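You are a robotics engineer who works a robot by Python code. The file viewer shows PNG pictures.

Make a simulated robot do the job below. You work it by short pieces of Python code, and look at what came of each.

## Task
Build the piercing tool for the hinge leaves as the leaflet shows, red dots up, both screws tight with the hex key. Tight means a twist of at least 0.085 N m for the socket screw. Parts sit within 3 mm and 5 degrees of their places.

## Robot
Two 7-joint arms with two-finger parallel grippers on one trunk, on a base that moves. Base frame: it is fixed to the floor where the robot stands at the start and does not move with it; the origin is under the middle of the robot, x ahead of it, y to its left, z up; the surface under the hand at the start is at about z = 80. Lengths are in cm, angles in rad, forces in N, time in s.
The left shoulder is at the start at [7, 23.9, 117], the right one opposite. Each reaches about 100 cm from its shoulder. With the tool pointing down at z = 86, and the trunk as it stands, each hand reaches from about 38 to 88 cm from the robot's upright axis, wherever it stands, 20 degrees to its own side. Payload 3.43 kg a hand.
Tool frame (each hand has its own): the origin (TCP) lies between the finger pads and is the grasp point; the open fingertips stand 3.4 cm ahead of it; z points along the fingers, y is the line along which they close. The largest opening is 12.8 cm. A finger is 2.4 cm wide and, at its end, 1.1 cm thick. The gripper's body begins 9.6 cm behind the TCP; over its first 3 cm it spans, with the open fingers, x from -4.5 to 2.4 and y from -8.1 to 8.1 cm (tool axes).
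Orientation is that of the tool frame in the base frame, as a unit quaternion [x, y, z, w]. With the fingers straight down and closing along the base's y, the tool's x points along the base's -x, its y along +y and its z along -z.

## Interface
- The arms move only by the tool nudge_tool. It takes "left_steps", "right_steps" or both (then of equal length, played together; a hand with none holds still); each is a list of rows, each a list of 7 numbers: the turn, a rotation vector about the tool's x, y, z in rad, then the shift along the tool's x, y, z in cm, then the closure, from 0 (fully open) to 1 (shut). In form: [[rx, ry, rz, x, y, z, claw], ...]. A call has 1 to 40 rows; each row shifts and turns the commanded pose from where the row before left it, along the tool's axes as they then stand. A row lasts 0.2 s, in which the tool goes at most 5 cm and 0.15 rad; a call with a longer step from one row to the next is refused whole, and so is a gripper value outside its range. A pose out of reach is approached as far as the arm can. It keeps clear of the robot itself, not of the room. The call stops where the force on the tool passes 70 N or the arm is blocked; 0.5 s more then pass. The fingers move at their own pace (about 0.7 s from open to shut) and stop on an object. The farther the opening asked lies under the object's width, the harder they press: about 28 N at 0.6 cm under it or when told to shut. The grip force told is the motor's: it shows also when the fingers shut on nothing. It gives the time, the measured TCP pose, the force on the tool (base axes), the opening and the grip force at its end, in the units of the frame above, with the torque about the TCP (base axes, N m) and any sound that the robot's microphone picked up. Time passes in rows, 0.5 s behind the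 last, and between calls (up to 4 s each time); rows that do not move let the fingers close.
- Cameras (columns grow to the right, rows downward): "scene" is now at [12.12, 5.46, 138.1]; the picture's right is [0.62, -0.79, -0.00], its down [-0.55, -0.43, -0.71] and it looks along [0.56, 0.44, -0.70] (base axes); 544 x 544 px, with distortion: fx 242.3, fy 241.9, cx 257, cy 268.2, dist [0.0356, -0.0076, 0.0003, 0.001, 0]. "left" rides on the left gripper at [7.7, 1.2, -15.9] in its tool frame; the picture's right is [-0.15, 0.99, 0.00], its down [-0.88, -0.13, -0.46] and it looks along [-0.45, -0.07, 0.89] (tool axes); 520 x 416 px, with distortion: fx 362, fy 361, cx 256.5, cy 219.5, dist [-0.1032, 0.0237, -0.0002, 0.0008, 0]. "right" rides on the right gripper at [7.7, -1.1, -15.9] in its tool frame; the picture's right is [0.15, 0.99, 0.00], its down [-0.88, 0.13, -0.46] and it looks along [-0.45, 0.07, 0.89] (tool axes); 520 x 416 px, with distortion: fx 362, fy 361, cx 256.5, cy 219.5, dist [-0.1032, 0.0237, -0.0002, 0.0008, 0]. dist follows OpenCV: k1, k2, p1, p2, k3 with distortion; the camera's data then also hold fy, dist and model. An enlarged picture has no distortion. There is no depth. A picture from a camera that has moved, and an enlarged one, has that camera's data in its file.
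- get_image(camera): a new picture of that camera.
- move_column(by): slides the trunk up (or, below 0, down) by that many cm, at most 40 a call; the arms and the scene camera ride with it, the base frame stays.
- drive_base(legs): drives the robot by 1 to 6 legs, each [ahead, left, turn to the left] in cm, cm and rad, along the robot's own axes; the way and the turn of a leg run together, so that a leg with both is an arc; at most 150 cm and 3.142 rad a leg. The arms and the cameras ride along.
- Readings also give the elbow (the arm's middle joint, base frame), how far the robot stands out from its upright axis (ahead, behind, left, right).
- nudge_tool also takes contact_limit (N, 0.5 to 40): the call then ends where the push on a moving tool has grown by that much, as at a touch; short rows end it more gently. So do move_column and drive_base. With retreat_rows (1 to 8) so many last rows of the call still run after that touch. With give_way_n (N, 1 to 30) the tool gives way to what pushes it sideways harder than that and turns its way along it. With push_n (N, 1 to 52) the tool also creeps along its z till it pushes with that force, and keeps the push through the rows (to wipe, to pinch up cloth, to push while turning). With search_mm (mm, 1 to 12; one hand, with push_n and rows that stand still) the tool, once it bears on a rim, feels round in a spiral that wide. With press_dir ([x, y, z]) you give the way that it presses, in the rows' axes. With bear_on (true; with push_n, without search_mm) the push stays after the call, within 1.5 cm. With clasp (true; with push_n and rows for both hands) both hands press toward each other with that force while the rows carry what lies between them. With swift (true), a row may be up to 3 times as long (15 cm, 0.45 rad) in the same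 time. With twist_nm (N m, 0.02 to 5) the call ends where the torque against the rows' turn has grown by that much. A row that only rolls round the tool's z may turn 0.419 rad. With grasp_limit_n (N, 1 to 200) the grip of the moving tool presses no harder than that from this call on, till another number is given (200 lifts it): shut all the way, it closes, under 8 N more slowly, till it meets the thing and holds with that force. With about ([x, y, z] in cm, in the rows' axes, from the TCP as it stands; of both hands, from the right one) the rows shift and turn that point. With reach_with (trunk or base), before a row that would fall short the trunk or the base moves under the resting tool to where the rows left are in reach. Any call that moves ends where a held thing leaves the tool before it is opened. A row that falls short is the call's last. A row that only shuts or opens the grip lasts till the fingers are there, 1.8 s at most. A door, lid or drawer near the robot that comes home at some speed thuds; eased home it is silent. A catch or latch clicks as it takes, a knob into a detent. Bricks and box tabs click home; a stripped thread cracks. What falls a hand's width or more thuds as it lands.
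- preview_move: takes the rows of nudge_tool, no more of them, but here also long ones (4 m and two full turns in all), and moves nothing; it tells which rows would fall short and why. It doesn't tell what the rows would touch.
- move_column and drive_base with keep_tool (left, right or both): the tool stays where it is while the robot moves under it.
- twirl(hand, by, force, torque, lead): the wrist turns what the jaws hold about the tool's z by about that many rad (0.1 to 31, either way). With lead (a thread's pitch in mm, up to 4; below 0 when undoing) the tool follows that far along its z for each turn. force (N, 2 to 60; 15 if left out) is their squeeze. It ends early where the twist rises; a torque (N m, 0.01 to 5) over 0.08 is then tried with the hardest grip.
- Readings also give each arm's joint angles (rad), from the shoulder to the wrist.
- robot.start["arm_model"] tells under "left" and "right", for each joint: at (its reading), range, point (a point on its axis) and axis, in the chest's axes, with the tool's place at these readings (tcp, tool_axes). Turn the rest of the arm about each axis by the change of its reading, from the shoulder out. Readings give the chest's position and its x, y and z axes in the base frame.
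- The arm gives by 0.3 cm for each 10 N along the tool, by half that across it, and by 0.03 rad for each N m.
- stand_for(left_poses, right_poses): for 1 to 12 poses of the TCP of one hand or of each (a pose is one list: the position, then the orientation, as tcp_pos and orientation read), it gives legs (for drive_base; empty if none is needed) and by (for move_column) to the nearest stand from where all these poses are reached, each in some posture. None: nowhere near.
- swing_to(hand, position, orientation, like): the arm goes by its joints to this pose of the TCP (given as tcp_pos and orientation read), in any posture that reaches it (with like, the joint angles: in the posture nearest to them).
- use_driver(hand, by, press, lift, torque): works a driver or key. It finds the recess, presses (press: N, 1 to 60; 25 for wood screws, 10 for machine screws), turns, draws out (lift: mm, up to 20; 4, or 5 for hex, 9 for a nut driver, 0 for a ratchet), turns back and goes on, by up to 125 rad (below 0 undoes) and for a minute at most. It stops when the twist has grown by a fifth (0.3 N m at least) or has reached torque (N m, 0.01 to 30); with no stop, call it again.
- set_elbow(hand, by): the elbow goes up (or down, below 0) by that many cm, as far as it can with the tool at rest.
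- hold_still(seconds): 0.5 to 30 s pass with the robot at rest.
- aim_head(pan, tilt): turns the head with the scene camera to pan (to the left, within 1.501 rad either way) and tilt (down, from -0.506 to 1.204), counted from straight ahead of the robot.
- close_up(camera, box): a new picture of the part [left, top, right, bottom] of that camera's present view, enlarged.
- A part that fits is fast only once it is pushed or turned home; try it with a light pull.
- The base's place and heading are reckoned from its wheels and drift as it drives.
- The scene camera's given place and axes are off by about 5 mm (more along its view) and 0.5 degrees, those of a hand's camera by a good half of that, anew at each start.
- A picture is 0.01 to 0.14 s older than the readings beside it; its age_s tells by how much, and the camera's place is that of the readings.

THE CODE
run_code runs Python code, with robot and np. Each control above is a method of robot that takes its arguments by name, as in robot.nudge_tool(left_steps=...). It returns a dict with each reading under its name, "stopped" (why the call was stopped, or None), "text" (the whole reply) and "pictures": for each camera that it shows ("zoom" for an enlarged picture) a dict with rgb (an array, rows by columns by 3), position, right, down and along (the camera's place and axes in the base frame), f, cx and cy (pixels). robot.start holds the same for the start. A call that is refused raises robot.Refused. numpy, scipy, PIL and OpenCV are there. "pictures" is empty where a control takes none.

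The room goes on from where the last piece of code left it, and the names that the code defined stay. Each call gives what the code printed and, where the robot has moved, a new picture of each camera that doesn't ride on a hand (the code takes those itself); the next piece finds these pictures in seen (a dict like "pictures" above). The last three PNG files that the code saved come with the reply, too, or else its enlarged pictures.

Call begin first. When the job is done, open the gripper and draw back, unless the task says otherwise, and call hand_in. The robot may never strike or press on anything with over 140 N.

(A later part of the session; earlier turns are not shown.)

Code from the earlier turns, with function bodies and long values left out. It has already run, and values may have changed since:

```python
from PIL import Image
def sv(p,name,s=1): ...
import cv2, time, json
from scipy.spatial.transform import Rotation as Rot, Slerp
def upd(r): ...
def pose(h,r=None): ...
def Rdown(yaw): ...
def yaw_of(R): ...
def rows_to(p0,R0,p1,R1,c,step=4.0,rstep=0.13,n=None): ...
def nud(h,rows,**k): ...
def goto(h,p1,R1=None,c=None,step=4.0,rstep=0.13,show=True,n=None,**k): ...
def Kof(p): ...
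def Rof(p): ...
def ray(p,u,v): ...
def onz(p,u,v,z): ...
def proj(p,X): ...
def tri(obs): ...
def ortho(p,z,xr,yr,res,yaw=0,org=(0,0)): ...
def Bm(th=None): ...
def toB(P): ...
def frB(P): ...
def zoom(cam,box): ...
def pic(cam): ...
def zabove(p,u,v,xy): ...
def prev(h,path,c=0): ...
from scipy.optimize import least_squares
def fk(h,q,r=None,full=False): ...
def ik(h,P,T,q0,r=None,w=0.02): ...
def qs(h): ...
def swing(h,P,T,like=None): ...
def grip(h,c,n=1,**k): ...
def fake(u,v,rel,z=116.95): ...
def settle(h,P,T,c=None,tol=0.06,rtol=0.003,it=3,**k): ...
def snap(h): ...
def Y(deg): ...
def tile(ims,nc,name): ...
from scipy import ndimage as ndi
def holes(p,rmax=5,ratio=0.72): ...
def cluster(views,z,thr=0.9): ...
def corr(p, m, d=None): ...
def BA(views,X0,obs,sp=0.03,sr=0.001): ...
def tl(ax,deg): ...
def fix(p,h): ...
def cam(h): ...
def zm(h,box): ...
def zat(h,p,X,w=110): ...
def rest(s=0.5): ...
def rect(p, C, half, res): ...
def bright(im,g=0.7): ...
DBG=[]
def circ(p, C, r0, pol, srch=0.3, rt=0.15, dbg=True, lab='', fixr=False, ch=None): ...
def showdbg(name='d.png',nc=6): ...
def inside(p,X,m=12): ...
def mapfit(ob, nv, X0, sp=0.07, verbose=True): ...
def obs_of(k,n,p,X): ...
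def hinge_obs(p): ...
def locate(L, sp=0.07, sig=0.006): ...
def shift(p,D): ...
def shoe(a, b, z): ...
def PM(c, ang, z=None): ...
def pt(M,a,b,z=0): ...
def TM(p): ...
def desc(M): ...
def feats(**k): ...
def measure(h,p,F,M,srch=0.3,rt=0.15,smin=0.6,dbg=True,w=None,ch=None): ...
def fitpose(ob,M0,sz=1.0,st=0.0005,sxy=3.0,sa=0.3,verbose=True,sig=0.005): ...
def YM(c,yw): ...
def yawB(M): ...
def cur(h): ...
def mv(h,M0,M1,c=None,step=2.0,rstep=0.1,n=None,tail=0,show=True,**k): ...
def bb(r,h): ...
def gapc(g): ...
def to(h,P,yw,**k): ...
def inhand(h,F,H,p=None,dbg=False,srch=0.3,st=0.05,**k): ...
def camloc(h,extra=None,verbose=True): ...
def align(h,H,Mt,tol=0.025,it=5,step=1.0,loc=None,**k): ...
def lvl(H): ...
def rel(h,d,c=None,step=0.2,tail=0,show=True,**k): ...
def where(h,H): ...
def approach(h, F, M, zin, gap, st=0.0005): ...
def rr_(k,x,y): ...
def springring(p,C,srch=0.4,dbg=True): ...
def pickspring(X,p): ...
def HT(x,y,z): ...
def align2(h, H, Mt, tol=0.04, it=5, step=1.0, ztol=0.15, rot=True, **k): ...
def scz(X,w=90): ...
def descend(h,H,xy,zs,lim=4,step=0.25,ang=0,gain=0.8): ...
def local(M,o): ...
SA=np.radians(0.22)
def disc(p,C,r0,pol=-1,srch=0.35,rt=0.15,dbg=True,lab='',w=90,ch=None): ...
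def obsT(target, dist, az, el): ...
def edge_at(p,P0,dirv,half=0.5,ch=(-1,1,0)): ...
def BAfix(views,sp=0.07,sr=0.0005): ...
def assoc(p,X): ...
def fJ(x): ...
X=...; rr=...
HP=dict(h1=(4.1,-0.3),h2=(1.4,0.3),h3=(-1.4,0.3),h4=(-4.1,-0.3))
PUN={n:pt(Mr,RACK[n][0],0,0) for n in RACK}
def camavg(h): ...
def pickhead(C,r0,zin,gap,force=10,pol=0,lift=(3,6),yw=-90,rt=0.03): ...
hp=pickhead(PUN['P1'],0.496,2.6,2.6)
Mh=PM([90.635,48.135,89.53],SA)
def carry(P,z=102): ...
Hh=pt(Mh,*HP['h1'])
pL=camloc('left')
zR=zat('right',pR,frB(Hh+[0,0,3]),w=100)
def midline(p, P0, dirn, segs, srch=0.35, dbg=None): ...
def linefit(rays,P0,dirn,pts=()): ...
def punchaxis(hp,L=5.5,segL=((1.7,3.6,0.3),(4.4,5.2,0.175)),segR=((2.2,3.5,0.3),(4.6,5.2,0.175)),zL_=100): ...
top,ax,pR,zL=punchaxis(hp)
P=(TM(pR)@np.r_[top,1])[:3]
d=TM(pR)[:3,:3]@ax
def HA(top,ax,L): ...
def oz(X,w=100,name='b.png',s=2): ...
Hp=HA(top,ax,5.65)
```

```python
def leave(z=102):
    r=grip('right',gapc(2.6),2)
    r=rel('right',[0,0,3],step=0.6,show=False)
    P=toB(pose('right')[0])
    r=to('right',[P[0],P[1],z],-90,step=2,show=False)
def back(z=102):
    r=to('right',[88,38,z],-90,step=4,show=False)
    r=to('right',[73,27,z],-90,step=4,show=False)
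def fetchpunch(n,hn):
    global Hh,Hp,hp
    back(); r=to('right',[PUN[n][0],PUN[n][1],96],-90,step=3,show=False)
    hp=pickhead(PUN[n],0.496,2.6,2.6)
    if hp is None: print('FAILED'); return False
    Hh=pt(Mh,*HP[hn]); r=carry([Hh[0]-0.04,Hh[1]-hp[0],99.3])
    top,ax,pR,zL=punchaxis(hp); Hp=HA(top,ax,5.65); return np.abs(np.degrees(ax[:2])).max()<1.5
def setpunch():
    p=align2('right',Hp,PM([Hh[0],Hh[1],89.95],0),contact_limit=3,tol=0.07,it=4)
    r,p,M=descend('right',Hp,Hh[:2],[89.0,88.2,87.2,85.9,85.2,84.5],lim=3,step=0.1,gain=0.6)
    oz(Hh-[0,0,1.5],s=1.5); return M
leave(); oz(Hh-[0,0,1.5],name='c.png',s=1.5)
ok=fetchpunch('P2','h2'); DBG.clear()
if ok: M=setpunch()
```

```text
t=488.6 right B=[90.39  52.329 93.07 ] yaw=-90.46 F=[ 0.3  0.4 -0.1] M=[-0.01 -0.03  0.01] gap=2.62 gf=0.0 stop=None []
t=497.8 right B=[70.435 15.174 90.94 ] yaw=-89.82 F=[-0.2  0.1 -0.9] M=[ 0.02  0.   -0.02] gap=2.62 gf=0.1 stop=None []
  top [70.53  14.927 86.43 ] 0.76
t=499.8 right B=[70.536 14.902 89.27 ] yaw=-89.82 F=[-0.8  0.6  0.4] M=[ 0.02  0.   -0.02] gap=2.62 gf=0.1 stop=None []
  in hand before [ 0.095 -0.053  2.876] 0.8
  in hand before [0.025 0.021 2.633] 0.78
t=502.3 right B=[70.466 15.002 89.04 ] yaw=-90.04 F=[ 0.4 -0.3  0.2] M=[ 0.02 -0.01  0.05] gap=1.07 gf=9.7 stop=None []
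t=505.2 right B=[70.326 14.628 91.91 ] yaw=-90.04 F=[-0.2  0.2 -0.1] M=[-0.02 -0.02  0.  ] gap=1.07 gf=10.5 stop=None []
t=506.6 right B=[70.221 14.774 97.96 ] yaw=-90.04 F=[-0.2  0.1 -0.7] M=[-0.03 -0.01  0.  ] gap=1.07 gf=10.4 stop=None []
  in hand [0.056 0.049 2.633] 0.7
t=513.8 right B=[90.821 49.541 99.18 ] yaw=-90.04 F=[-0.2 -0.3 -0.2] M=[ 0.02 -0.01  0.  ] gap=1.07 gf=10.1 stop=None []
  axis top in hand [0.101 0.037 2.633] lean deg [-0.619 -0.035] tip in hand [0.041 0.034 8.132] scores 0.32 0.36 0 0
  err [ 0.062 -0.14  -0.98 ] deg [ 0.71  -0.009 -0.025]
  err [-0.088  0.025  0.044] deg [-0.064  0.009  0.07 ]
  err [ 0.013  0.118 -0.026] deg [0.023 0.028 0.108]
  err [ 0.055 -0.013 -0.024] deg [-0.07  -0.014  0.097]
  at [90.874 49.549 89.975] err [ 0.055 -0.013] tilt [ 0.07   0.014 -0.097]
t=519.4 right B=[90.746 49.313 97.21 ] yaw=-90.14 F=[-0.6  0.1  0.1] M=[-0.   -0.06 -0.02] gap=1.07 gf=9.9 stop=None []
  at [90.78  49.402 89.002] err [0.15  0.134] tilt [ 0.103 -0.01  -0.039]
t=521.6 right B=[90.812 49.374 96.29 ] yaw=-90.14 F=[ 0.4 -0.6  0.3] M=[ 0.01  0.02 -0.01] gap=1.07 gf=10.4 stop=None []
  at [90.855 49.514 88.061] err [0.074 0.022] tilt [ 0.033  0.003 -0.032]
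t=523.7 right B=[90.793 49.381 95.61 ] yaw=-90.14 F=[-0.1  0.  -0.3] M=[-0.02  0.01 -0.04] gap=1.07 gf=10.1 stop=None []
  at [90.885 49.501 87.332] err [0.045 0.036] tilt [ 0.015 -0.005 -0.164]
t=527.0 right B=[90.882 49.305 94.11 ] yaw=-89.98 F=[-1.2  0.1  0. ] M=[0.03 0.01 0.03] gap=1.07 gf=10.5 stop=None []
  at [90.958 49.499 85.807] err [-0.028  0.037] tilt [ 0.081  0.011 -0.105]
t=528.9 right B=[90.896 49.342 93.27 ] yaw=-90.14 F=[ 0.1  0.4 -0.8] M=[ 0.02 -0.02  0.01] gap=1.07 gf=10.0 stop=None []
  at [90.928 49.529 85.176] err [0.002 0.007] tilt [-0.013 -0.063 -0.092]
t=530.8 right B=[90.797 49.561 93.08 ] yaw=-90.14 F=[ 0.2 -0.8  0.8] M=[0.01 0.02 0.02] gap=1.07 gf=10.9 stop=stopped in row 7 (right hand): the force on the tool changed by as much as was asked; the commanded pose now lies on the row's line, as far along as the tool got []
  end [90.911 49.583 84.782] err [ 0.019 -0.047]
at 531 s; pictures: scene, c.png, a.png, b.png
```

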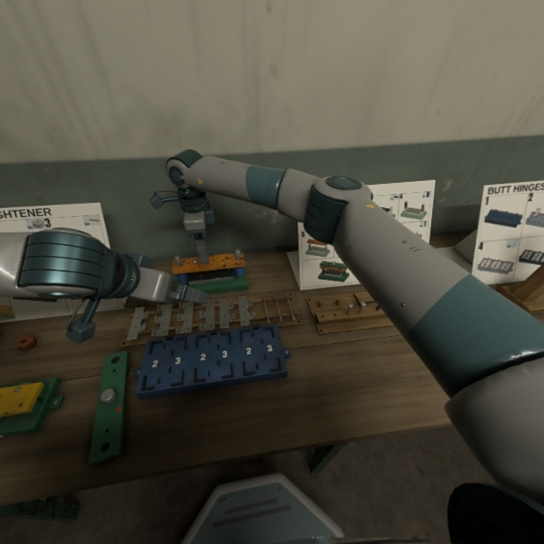

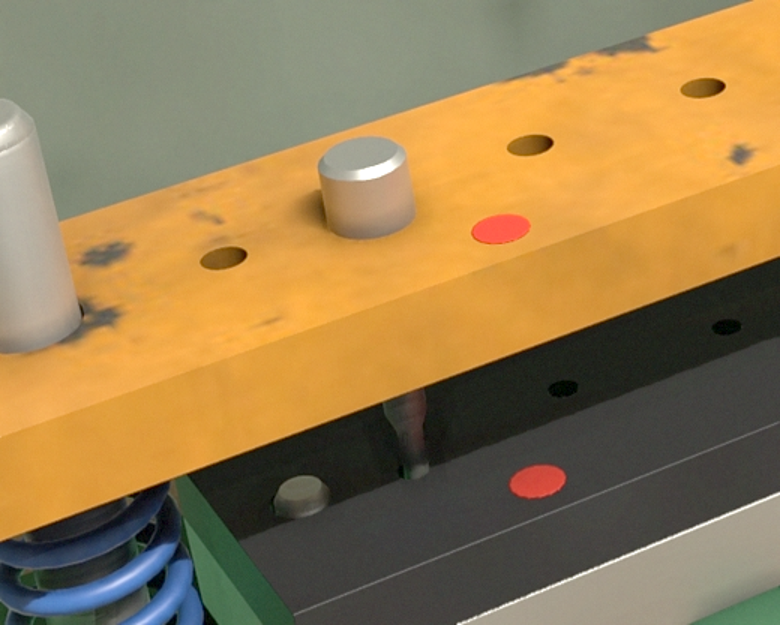

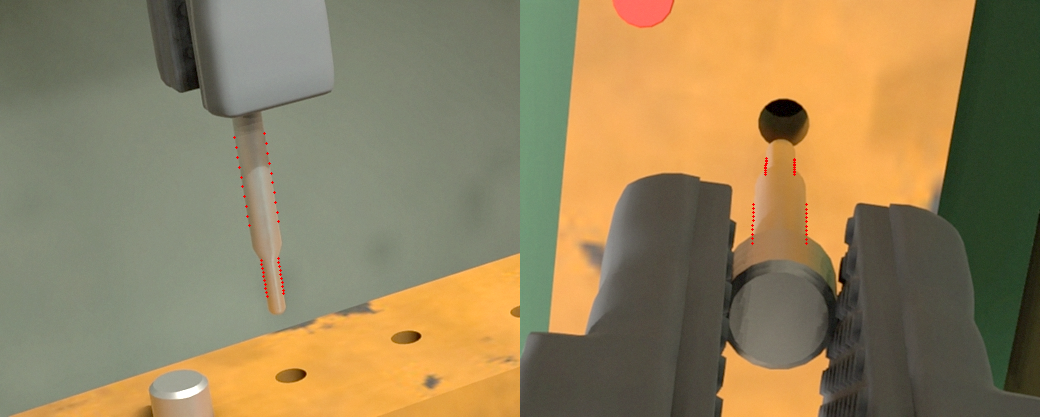

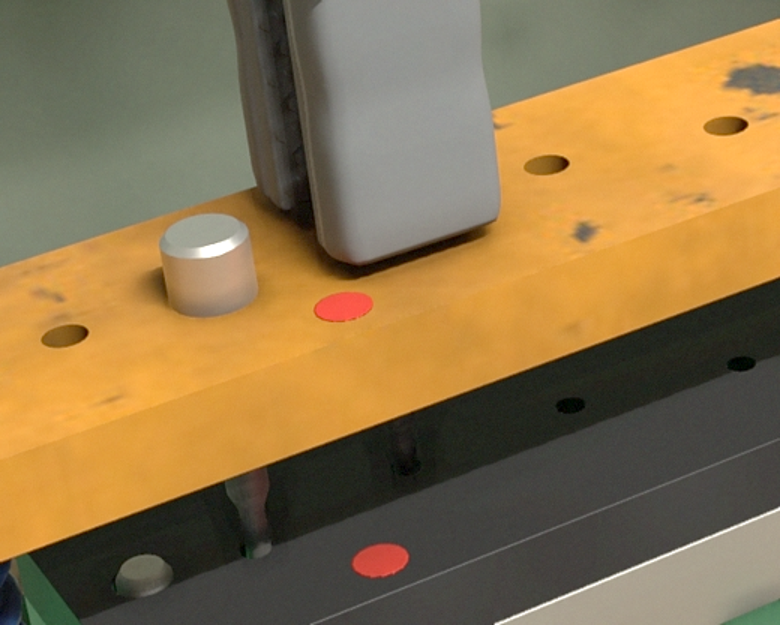

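```python
def setpunch():
    p=align2('right',Hp,PM([Hh[0],Hh[1],90.3],0),contact_limit=3,tol=0.1,it=3)
    r,p,M=descend('right',Hp,Hh[:2],[89.95,89.65,89.0,88.2,87.2,85.9,85.2,84.5],lim=3,step=0.1,gain=0.6)
    oz(Hh-[0,0,1.5],s=1.5); return M
leave()
ok=fetchpunch('P3','h3'); DBG.clear()
if ok: M=setpunch()
```

```text
t=531.6 right B=[90.757 49.426 93.02 ] yaw=-90.14 F=[ 0.3 -0.2  0.8] M=[-0.03  0.02 -0.02] gap=2.61 gf=0.0 stop=None []
t=541.1 right B=[70.391 11.518 90.75 ] yaw=-89.98 F=[ 0.5 -0.4  0. ] M=[ 0.03  0.01 -0.02] gap=2.61 gf=0.0 stop=None []
  top [70.384 11.436 86.43 ] 0.67
t=542.9 right B=[70.278 11.357 89.18 ] yaw=-89.56 F=[-0.3 -0.7 -0.6] M=[0.   0.04 0.03] gap=2.61 gf=0.0 stop=None []
  in hand before [0.007 0.16  2.734] 0.76
  in hand before [0.054 0.066 2.734] 0.71
t=545.4 right B=[70.396 11.302 89.17 ] yaw=-89.56 F=[-0.5  0.5  0.5] M=[-0.01 -0.01 -0.02] gap=1.09 gf=9.8 stop=None []
t=548.3 right B=[70.204 11.332 91.89 ] yaw=-89.56 F=[-0.3  0.2  0. ] M=[0.   0.03 0.02] gap=1.09 gf=10.2 stop=None []
t=549.7 right B=[70.336 11.57  98.05 ] yaw=-89.56 F=[-1.  -0.3  0.2] M=[-0.02 -0.02  0.04] gap=1.09 gf=9.7 stop=None []
  in hand [0.133 0.042 2.734] 0.68
t=557.6 right B=[90.955 46.587 99.08 ] yaw=-89.56 F=[-0.6 -0.6 -0.7] M=[ 0.02 -0.02 -0.01] gap=1.09 gf=9.6 stop=None []
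  axis top in hand [0.176 0.032 2.734] lean deg [-1.213  0.479] tip in hand [0.06  0.078 8.232] scores 0.31 0.4 0 0
  err [-0.071  0.075 -0.317] deg [ 1.162  0.278 -0.337]
  err [ 0.032  0.112 -0.055] deg [0.105 0.493 0.193]
  err [ 0.068 -0.058 -0.001] deg [ 0.06  -0.263 -0.383]
  at [90.872 46.794 90.301] err [ 0.068 -0.058] tilt [-0.06   0.263  0.383]
t=560.4 right B=[91.046 46.574 98.37 ] yaw=-89.56 F=[ 0.5  0.2 -0.4] M=[ 0.02 -0.02  0.02] gap=1.09 gf=10.1 stop=None []
  at [90.95  46.77  90.099] err [-0.01  -0.034] tilt [-0.1    0.22   0.343]
t=561.8 right B=[90.837 46.557 97.76 ] yaw=-89.56 F=[ 0.2  0.3 -0.3] M=[0.02 0.02 0.  ] gap=1.09 gf=10.1 stop=None []
  at [90.871 46.762 89.541] err [ 0.069 -0.026] tilt [-0.165  0.256  0.397]
t=563.6 right B=[91.055 46.454 97.21 ] yaw=-89.56 F=[ 0.6  0.6 -0.3] M=[ 0.05  0.03 -0.03] gap=1.09 gf=9.8 stop=None []
  at [90.986 46.624 88.95 ] err [-0.046  0.112] tilt [-0.093  0.155  0.271]
t=565.6 right B=[91.106 46.648 96.53 ] yaw=-89.62 F=[0.3 0.6 0.2] M=[-0.01 -0.05 -0.01] gap=1.09 gf=9.4 stop=None []
  at [90.972 46.789 88.318] err [-0.031 -0.053] tilt [-0.197  0.223  0.344]
t=568.4 right B=[90.899 46.779 95.7  ] yaw=-89.62 F=[ 0.7  0.3 -0.2] M=[-0.06  0.   -0.03] gap=1.09 gf=9.8 stop=None []
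  at [90.943 46.831 87.423] err [-0.002 -0.095] tilt [-0.202  0.129  0.255]
t=572.1 right B=[90.922 46.642 93.97 ] yaw=-89.72 F=[ 0.6  0.3 -0.1] M=[0.   0.   0.01] gap=1.09 gf=10.6 stop=None []
  at [90.918 46.767 85.578] err [ 0.022 -0.031] tilt [-0.153  0.198  0.305]
t=573.4 right B=[91.089 46.516 93.56 ] yaw=-89.72 F=[ 0.4  0.  -0.1] M=[ 0.04 -0.01 -0.02] gap=1.09 gf=9.4 stop=None []
  at [90.935 46.736 85.299] err [0.005 0.001] tilt [-0.144  0.192  0.325]
t=575.5 right B=[91.001 46.538 93.2  ] yaw=-89.72 F=[-0.1  0.3  0.7] M=[ 0.05  0.04 -0.01] gap=1.09 gf=9.4 stop=stopped in row 8 (right hand): the force on the tool changed by as much as was asked; the commanded pose now lies on the row's line, as far along as the tool got []
  end [90.944 46.718 84.801] err [-0.004  0.018]
at 576 s; pictures: scene, a.png, b.png
```

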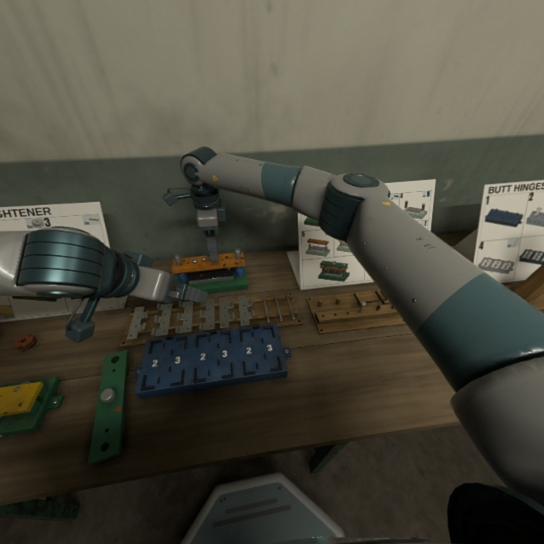

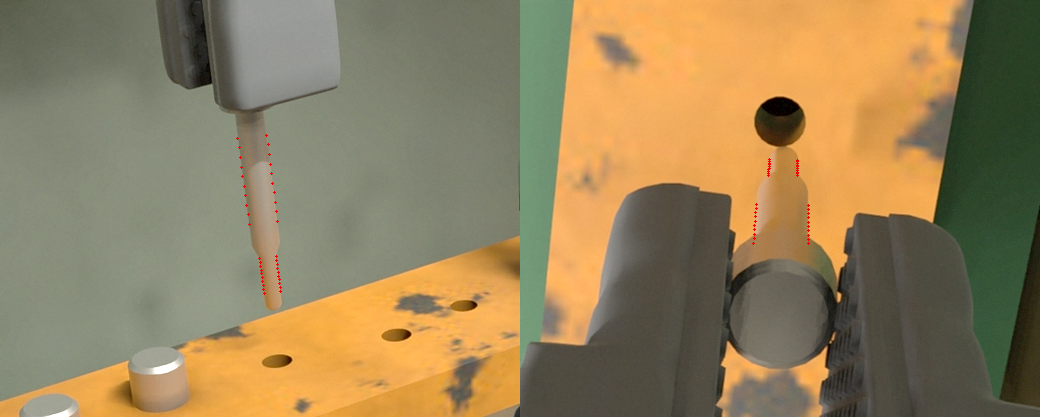

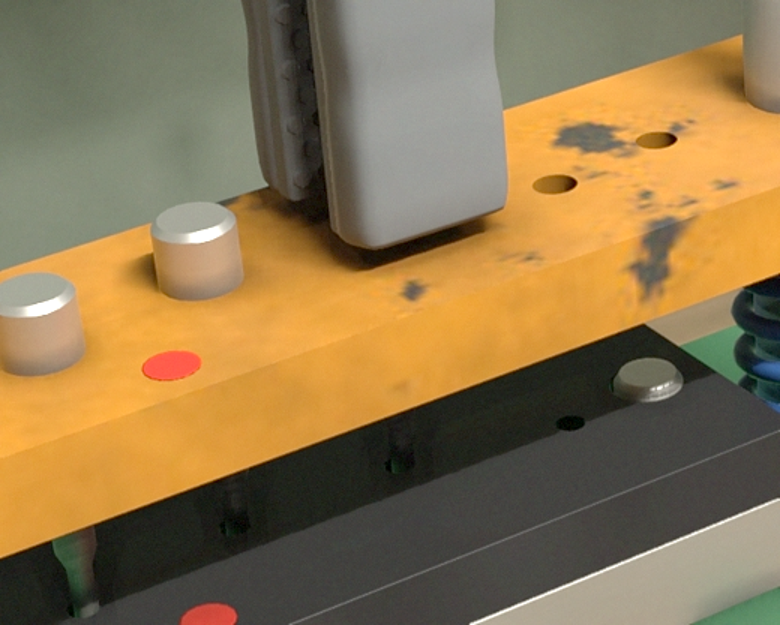

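```python
leave()
ok=fetchpunch('P4','h4'); DBG.clear()
if ok: M=setpunch()
```

```text
t=576.3 right B=[90.89  46.526 93.21 ] yaw=-89.72 F=[0.4 0.6 0.1] M=[0.04 0.01 0.02] gap=2.59 gf=0.1 stop=None []
t=586.0 right B=[70.286  8.066 91.06 ] yaw=-89.72 F=[ 0.2 -0.2 -0.4] M=[ 0.01 -0.03  0.  ] gap=2.59 gf=0.0 stop=None []
  top [70.358  7.932 86.43 ] 0.7
t=588.0 right B=[70.239  7.913 89.   ] yaw=-90.04 F=[ 0.9 -0.2  0.3] M=[-0.03  0.   -0.02] gap=2.59 gf=0.0 stop=None []
  in hand before [0.023 0.124 2.587] 0.72
  in hand before [0.014 0.122 2.586] 0.77
  in hand before [-0.028  0.019  2.585] 0.81
t=591.4 right B=[70.348  8.032 88.9  ] yaw=-90.14 F=[-0.5 -0.1  0.4] M=[ 0.03 -0.01  0.  ] gap=1.1 gf=10.3 stop=None []
t=594.5 right B=[70.496  7.913 91.92 ] yaw=-90.14 F=[ 1.4 -0.1 -0.6] M=[-0.   -0.01  0.02] gap=1.1 gf=10.0 stop=None []
t=595.8 right B=[70.363  7.845 97.9  ] yaw=-90.14 F=[-0.2 -0.2 -0.1] M=[0.   0.01 0.  ] gap=1.1 gf=10.2 stop=None []
  in hand [-0.023  0.053  2.585] 0.72
t=603.5 right B=[90.283 44.276 99.39 ] yaw=-90.14 F=[-0.5  0.3 -0.5] M=[ 0.03  0.03 -0.02] gap=1.1 gf=10.2 stop=None []
  axis top in hand [0.058 0.035 2.584] lean deg [-0.347 -0.185] tip in hand [0.025 0.017 8.084] scores 0.29 0.36 0 0.006
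  err [ 0.052 -0.134 -0.974] deg [ 0.434 -0.23   0.068]
  err [ 0.068  0.101 -0.004] deg [-0.031 -0.197  0.072]
  err [0.07  0.003 0.05 ] deg [ 0.046 -0.134  0.19 ]
  at [90.28  44.031 90.249] err [0.071 0.003] tilt [-0.046  0.134 -0.19 ]
t=606.6 right B=[90.354 43.951 98.2  ] yaw=-90.14 F=[-0.5 -0.  -0.2] M=[ 0.01  0.03 -0.02] gap=1.1 gf=9.5 stop=None []
  at [90.314 44.058 90.011] err [ 0.037 -0.024] tilt [-0.094  0.318 -0.101]
t=607.8 right B=[90.481 44.063 97.76 ] yaw=-90.14 F=[-0.2  0.2 -0.4] M=[-0.01  0.01  0.04] gap=1.1 gf=9.8 stop=None []
  at [90.45  44.077 89.625] err [-0.099 -0.043] tilt [-0.028  0.186 -0.122]
t=609.6 right B=[90.228 44.072 97.28 ] yaw=-90.14 F=[1.3 0.1 0. ] M=[-0.01  0.   -0.01] gap=1.1 gf=10.0 stop=None []
  at [90.289 44.05  89.024] err [ 0.062 -0.016] tilt [ 0.045  0.154 -0.012]
t=611.8 right B=[90.37  43.966 96.37 ] yaw=-90.14 F=[0.2 0.2 0.5] M=[ 0.04 -0.05  0.03] gap=1.1 gf=9.6 stop=None []
  at [90.384 44.048 88.232] err [-0.033 -0.014] tilt [ 0.026  0.238 -0.046]
t=614.3 right B=[90.335 44.129 95.54 ] yaw=-90.14 F=[-0.8 -0.2  1. ] M=[-0.06  0.04  0.  ] gap=1.1 gf=9.8 stop=None []
  at [90.376 44.096 87.211] err [-0.026 -0.062] tilt [-0.048  0.386 -0.127]
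t=617.6 right B=[90.317 44.082 93.94 ] yaw=-90.14 F=[-1.2 -0.5  0.3] M=[0.02 0.06 0.03] gap=1.1 gf=9.9 stop=None []
  at [90.371 44.083 85.945] err [-0.02  -0.049] tilt [-0.067  0.24  -0.122]
t=619.7 right B=[90.34  44.084 93.29 ] yaw=-90.14 F=[-1.  -0.6  0. ] M=[-0.    0.04  0.  ] gap=1.1 gf=10.1 stop=None []
  at [90.368 44.119 85.233] err [-0.017 -0.085] tilt [ 0.001  0.174 -0.074]
t=621.4 right B=[90.396 44.063 92.85 ] yaw=-90.14 F=[-0.5 -0.6  2.3] M=[-0.05  0.02 -0.02] gap=1.1 gf=10.2 stop=None []
  end [90.362 44.069 84.729] err [-0.012 -0.035]
at 621 s; pictures: scene, a.png, b.png
```

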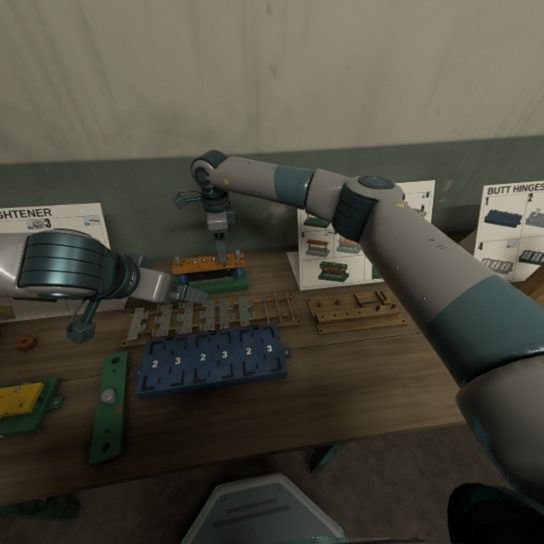

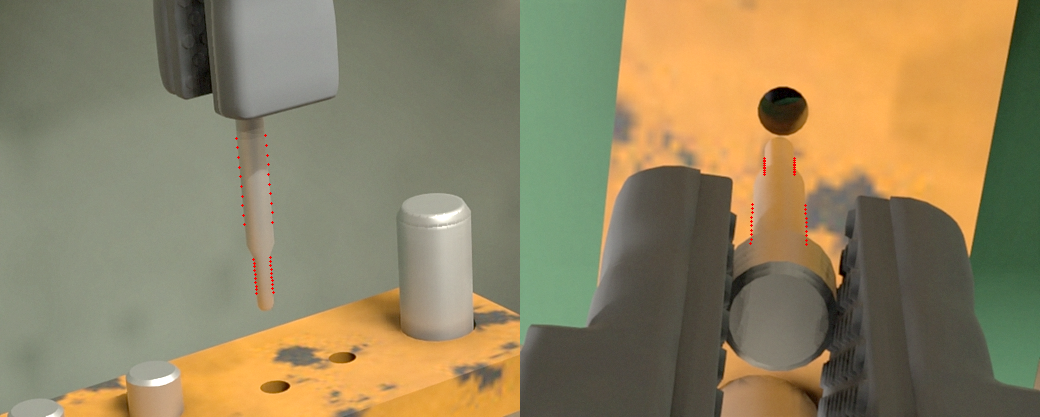

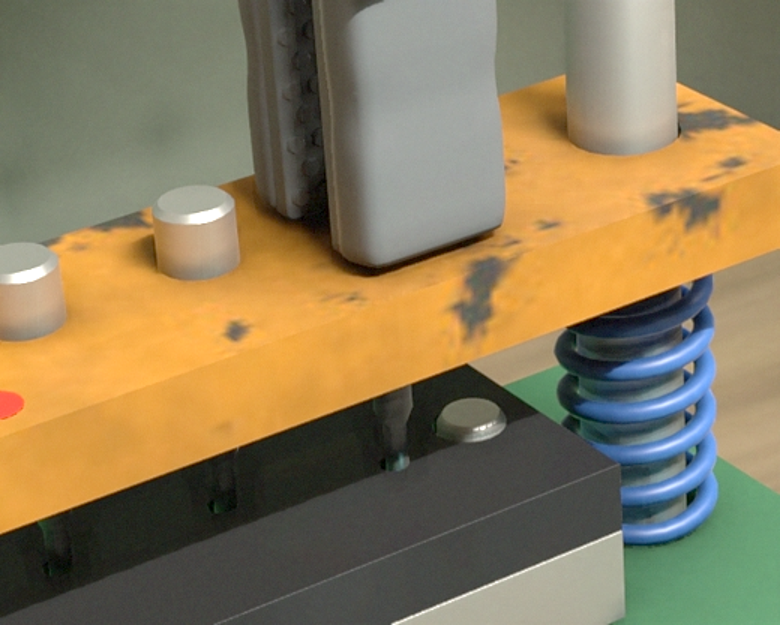

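```python
leave(); rest()
pR=camloc('right'); HEADS={n:(*HP[n],0,0.496,0) for n in HP}
ob=measure('right',pR,HEADS,PM([90.635,48.135,90.5],SA),srch=0.2,rt=0.03,dbg=False); Mq=fitpose(ob,PM([90.635,48.135,90.5],SA))
back(); r=to('right',[68,5,100],-90,step=4)
oz(shoe(0,0,87),w=230,name='b.png')
prev('left',[(frB([62,68,100]),Y(0)),(frB([58.5,72,92]),Y(10)),(frB([58.5,72,84.5]),Y(10))])
r=to('left',[62,68,100],0,step=2); rest(); print(qs('left'))
p=cam('left'); Image.fromarray(bright(rect(p,[59,71,82.3],15,0.035)[0])).save('a.png')
```

```text
t=622.2 right B=[90.289 44.092 92.57 ] yaw=-90.14 F=[-0.9  0.   1.7] M=[-0.04  0.01  0.  ] gap=2.6 gf=0.4 stop=None []
  landmarks 12 D [-0.058  0.046  0.125] max 0.011
c=[90.668 48.097 90.484] rot(u,v,z)deg=[-0.001  0.     0.242] {'h1': (0.01, 9.93), 'h2': (0.045, 9.94), 'h3': (0.008, 9.93), 'h4': (0.004, 9.95)}
t=630.9 right B=[ 67.839   5.063 100.04 ] yaw=-89.98 F=[-0.5 -0.6 -0.4] M=[ 0.01 -0.   -0.02] gap=2.6 gf=0.1 stop=None []
every row is in reach
t=633.1 left B=[61.8   68.121 99.94 ] yaw=-0.22 F=[-0.5  0.5  0. ] M=[ 0.01 -0.04  0.  ] gap=12.81 gf=0.1 stop=None []
[ 1.747  0.967 -1.564  2.384  1.747 -1.602  1.41 ]
at 634 s; pictures: scene, b.png, a.png
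```

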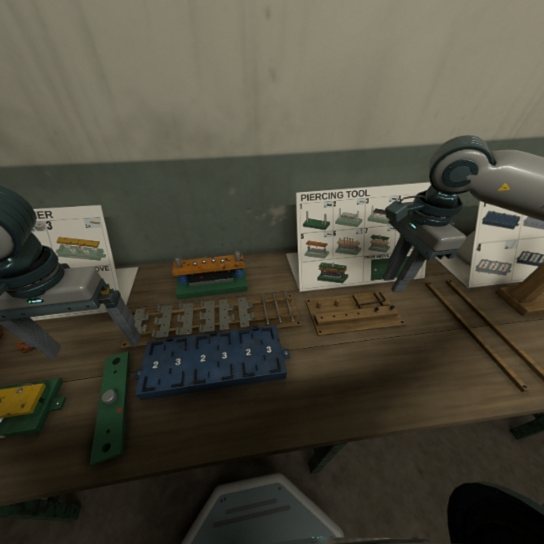

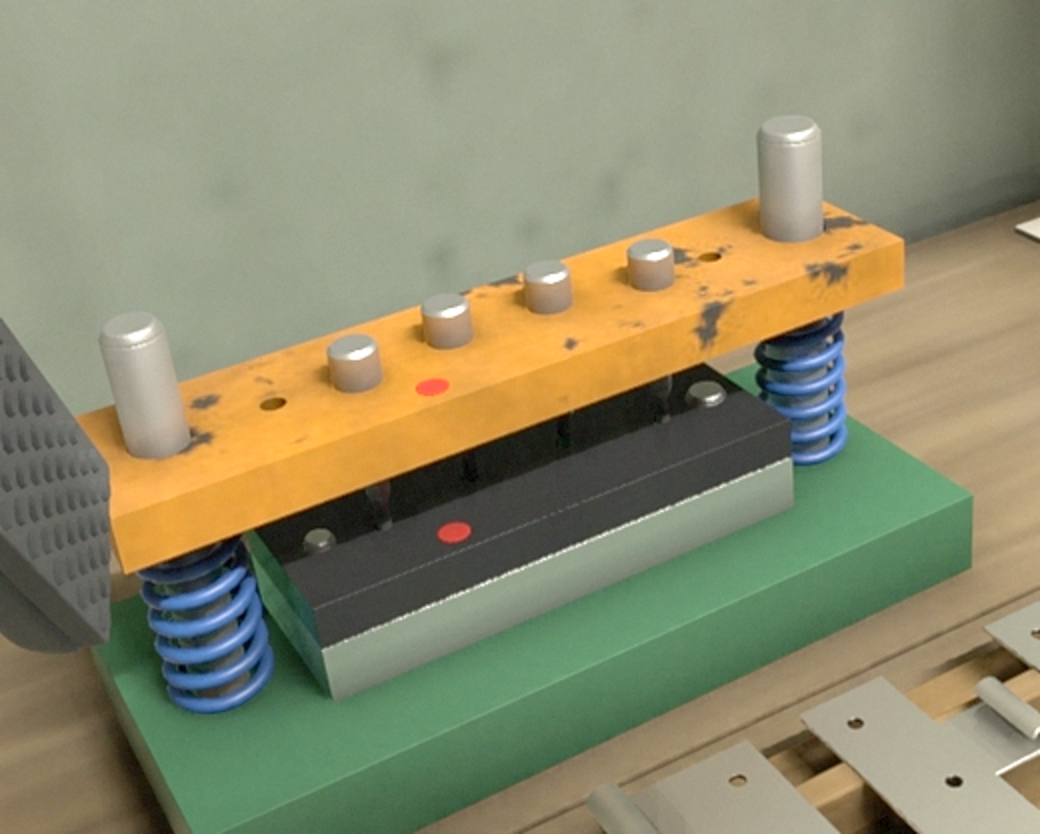

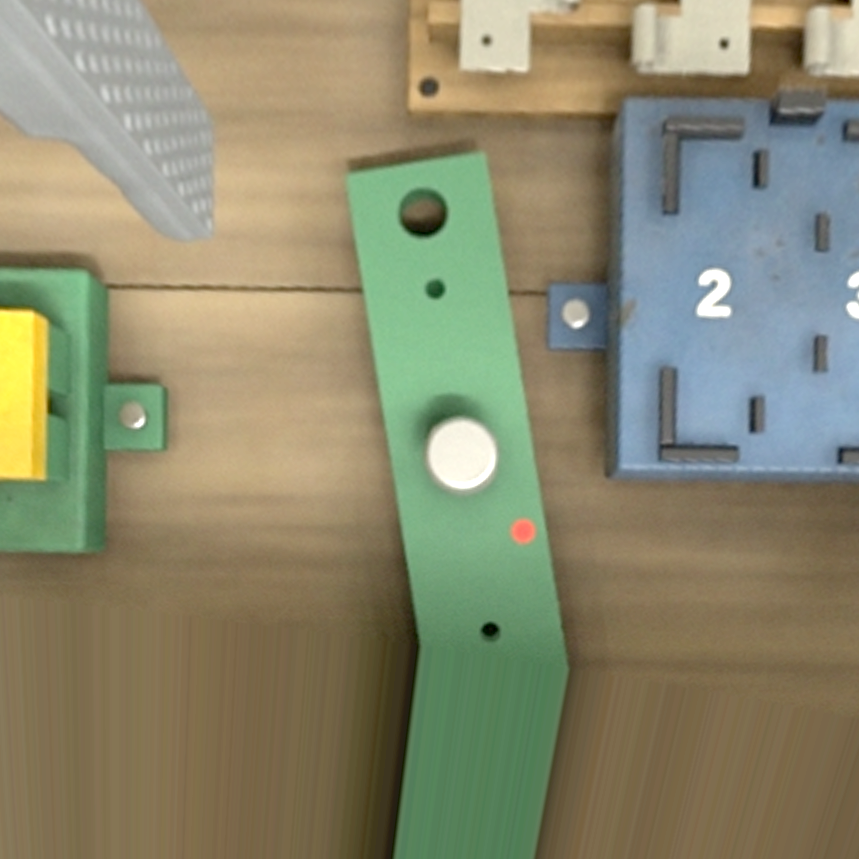

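```python
TOP={'G1':(8.8,0,0,0.725,1),'G2':(-8.8,0,0,0.875,1),'s1':(6.1,0,0,0.33,1),'s2':(-6.1,0,0,0.33,1)}
Mt=PM([57.95,69.85,82.15],np.radians(99.1))
r=to('left',[58.2,69.9,91],9.1,c=gapc(6.2),step=2,tail=2); print(qs('left'))
p=cam('left'); ob=measure('left',p,TOP,Mt,srch=0.35,rt=0.12); Mt=fitpose(ob,Mt)
X,rr,s,z=disc(p,pt(Mt,2.8,-1.7,0),0.4,-1,ch=(1,-1,0),lab='dot'); print((np.linalg.inv(Mt)@np.r_[X,1])[[1,0]],rr)
showdbg()
Image.fromarray(bright(p['rgb'])).resize((1040,832)).save('a.png')
```

```text
t=635.1 left B=[58.429 70.097 91.15 ] yaw=9.05 F=[-0.2  0.2  0.4] M=[-0.01  0.   -0.05] gap=6.19 gf=0.1 stop=None []
[ 1.583  1.047 -1.681  2.494  1.496 -1.508  1.599]
Traceback (most recent call last):
  File "code75", line 5, in <module>
    p=cam('left'); ob=measure('left',p,TOP,Mt,srch=0.35,rt=0.12); Mt=fitpose(ob,Mt)
                                                                     ~~~~~~~^^^^^^^
  File "code35", line 28, in fitpose
    s=least_squares(f,np.zeros(6),loss='soft_l1',f_scale=2,x_scale=[.01,.01,.01,.1,.1,.1]);M=mk(s.x)
  File "code35", line 27, in f
    M=mk(x);return np.r_[np.concatenate([np.cross(M[:3,:3]@o['x']+M[:3,3]-o['o'],o['d'])/sig for o in ob]),x[:2]/st,x[2]/sa,x[3:5]/sxy,x[5]/sz]
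                         ~~~~~~~~~~~~~~^^^^^^^^^^^^^^^^^^^^^^^^^^^^^^^^^^^^^^^^^^^^^^^^^^^^^^^^^^^^^^^^^^^
ValueError: need at least one array to concatenate
at 635 s; pictures: scene, 1006_zoom.png, 1007_zoom.png, 1008_zoom.png
```

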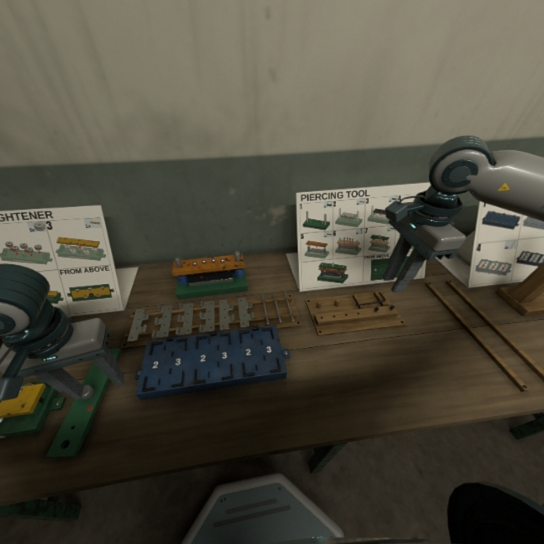

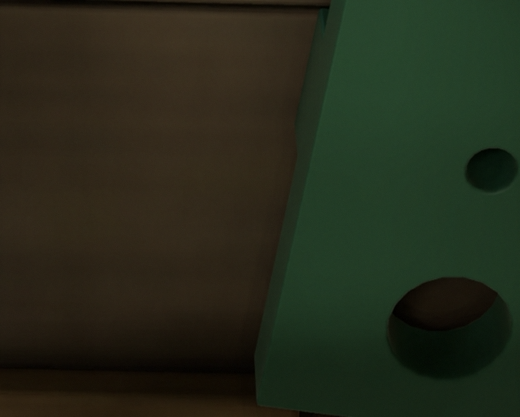

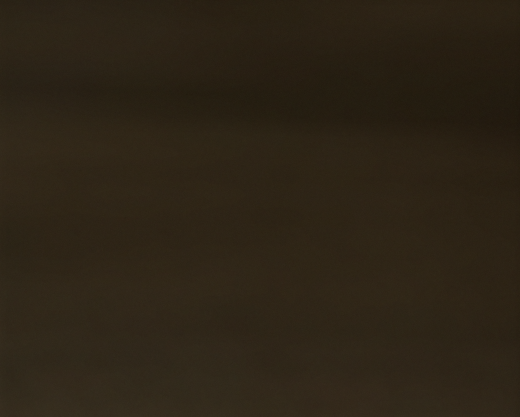

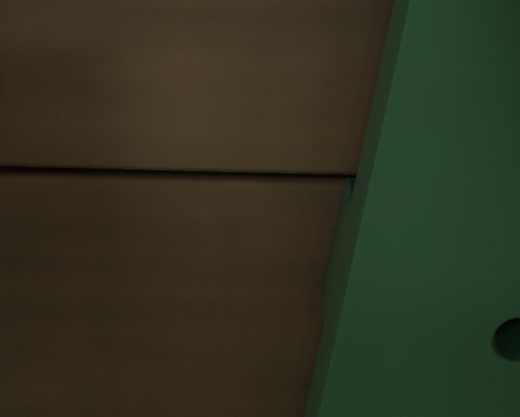

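```python
DBG.clear(); print(r['text'])
r=rest(1.5); print(r['text'][-400:])
p=cam('left'); Image.fromarray(bright(p['rgb'])).resize((1040,832)).save('a.png')
Image.fromarray(bright(rect(p,[59,72,82.15],15,0.035)[0])).save('b.png')
z=zoom('scene',[0,290,200,490]); Image.fromarray(bright(z['rgb'])).resize((900,900)).save('c.png')
```

```text
t: 635.1
left_tcp_pos: [30.18, 86.12, 91.15]
left_orientation: [-0.255, 0.967, 0.001, -0.002]
left_wrist_force: [-0.3, 0.1, 0.4]
left_mean force: [0.35, -0.12, -0.55]
left_moment: [-0.01, 0.0, -0.05]
left_finger_gap: 6.19
left_gripper_force: 0.1
left_joint angles: [1.583, 1.047, -1.681, 2.494, 1.496, -1.508, 1.599]
left_elbow: [11.56, 113.85, 117.47]
right_tcp_pos: [61.74, 28.55, 100.05]
right_orientation: [0.57, 0.822, -0.003, -0.002]
right_wrist_force: [0.6, -0.4, 1.0]
right_mean force: [-0.39, -0.48, 0.1]
right_moment: [0.0, 0.0, -0.03]
right_finger_gap: 2.6
right_gripper_force: 0.0
right_joint angles: [1.566, 1.215, -1.368, 2.135, -1.464, 1.742, -0.635]
right_elbow: [49.29, -2.6, 117.85]
left joints allow a turn about the tool's z of: [4.538, -1.396]
trunk travel left (down, up): [-64.9, 29.1]
robot x, y, heading: [3.6, 47.48, 0.363]
stands out: [54.2, 29.9, 66.5, 70.7]
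chest position: [3.71, 47.57, 117.35]
chest axes: [[0.934, 0.3572, -0.0031], [-0.3572, 0.934, 0.0003], [0.003, 0.0008, 1.0]]
head pan, tilt: [-0.15, 0.75]
pper_force: 0.1
right_joint angles: [1.566, 1.215, -1.368, 2.135, -1.464, 1.742, -0.635]
right_elbow: [49.29, -2.6, 117.85]
trunk travel left (down, up): [-65.4, 28.6]
robot x, y, heading: [3.6, 47.48, 0.363]
stands out: [54.2, 29.9, 66.5, 70.7]
chest position: [3.71, 47.57, 117.35]
chest axes: [[0.934, 0.3572, -0.0031], [-0.3572, 0.934, 0.0003], [0.003, 0.0008, 1.0]]
head pan, tilt: [-0.15, 0.75]
at 637 s; pictures: scene, a.png, b.png, c.png
```

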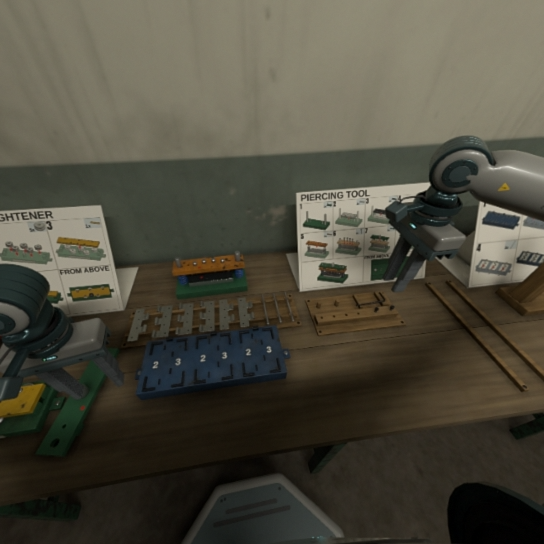

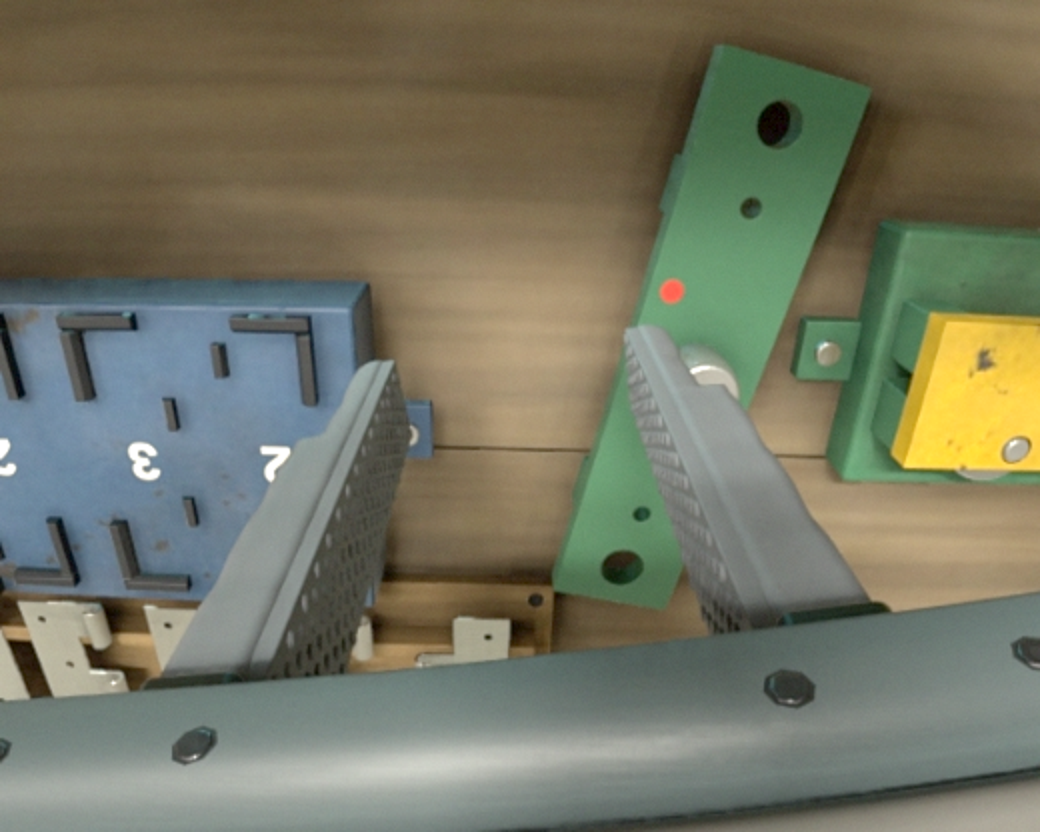

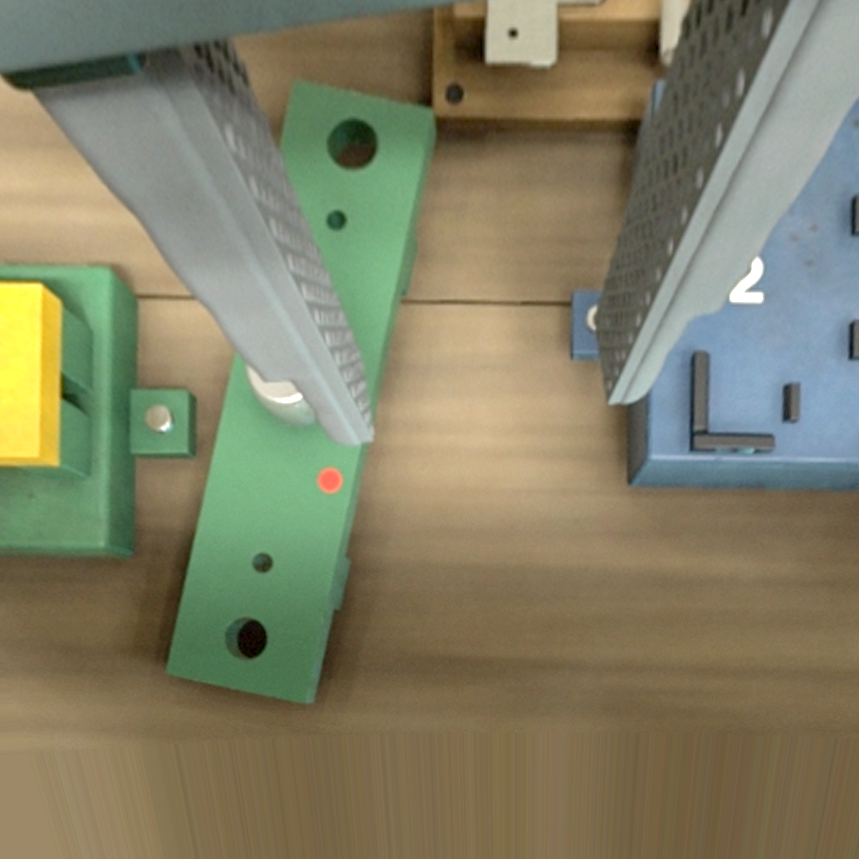

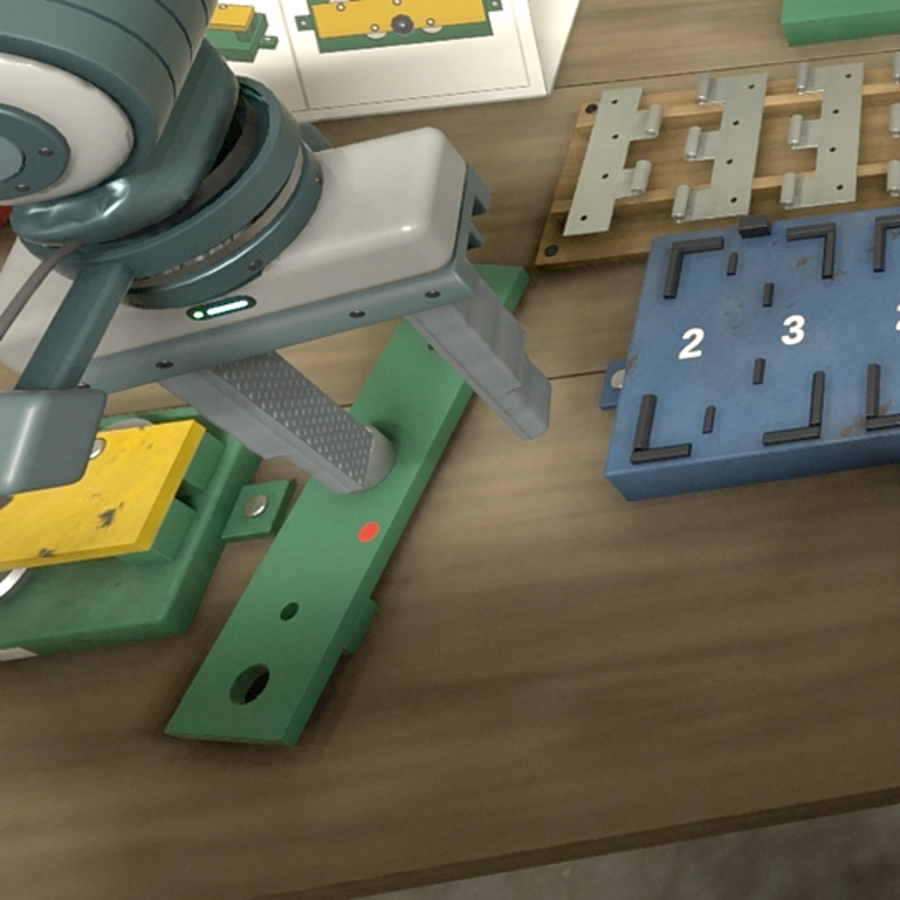

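```python
p0=cam('left'); rest(2); p1=cam('left'); print('change',np.abs(cv2.GaussianBlur(p0['rgb'].astype(float)-p1['rgb'],(0,0),2)).max())
pA=p1
Mt=PM([60.33,76.55,82.15],np.radians(77.9))
r=to('left',[60.5,76.5,91],-12.1,c=gapc(6.2),step=1.5,tail=4); print(qs('left'))
p=cam('left'); ob=measure('left',p,TOP,Mt,srch=0.35,rt=0.12); 
if len(ob)>=3:
    Mt=fitpose(ob,Mt)
    X,rr,s,z=disc(p,pt(Mt,2.8,-1.7,0),0.4,-1,ch=(1,-1,0),lab='dot'); print((np.linalg.inv(Mt)@np.r_[X,1])[[1,0]],rr)
showdbg()
Image.fromarray(bright(p['rgb'])).resize((1040,832)).save('a.png')
```

```text
change 8.732628759951613
t=641.5 left B=[60.664 76.275 91.03 ] yaw=-12.01 F=[-0.4 -0.1 -1. ] M=[-0.03  0.01 -0.02] gap=6.19 gf=0.1 stop=None []
[ 1.581  1.208 -1.674  2.396  1.501 -1.503  0.97 ]
c=[60.212 76.595 82.18 ] rot(u,v,z)deg=[-0.008 -0.    77.786] {'G1': (0.016, 13.72), 'G2': (0.002, 17.83), 's1': (0.046, 6.5), 's2': (0.0, 7.04)}
[ 2.811 -1.73 ] 0.39702827572837746
at 641 s; pictures: scene, d.png, a.png
```

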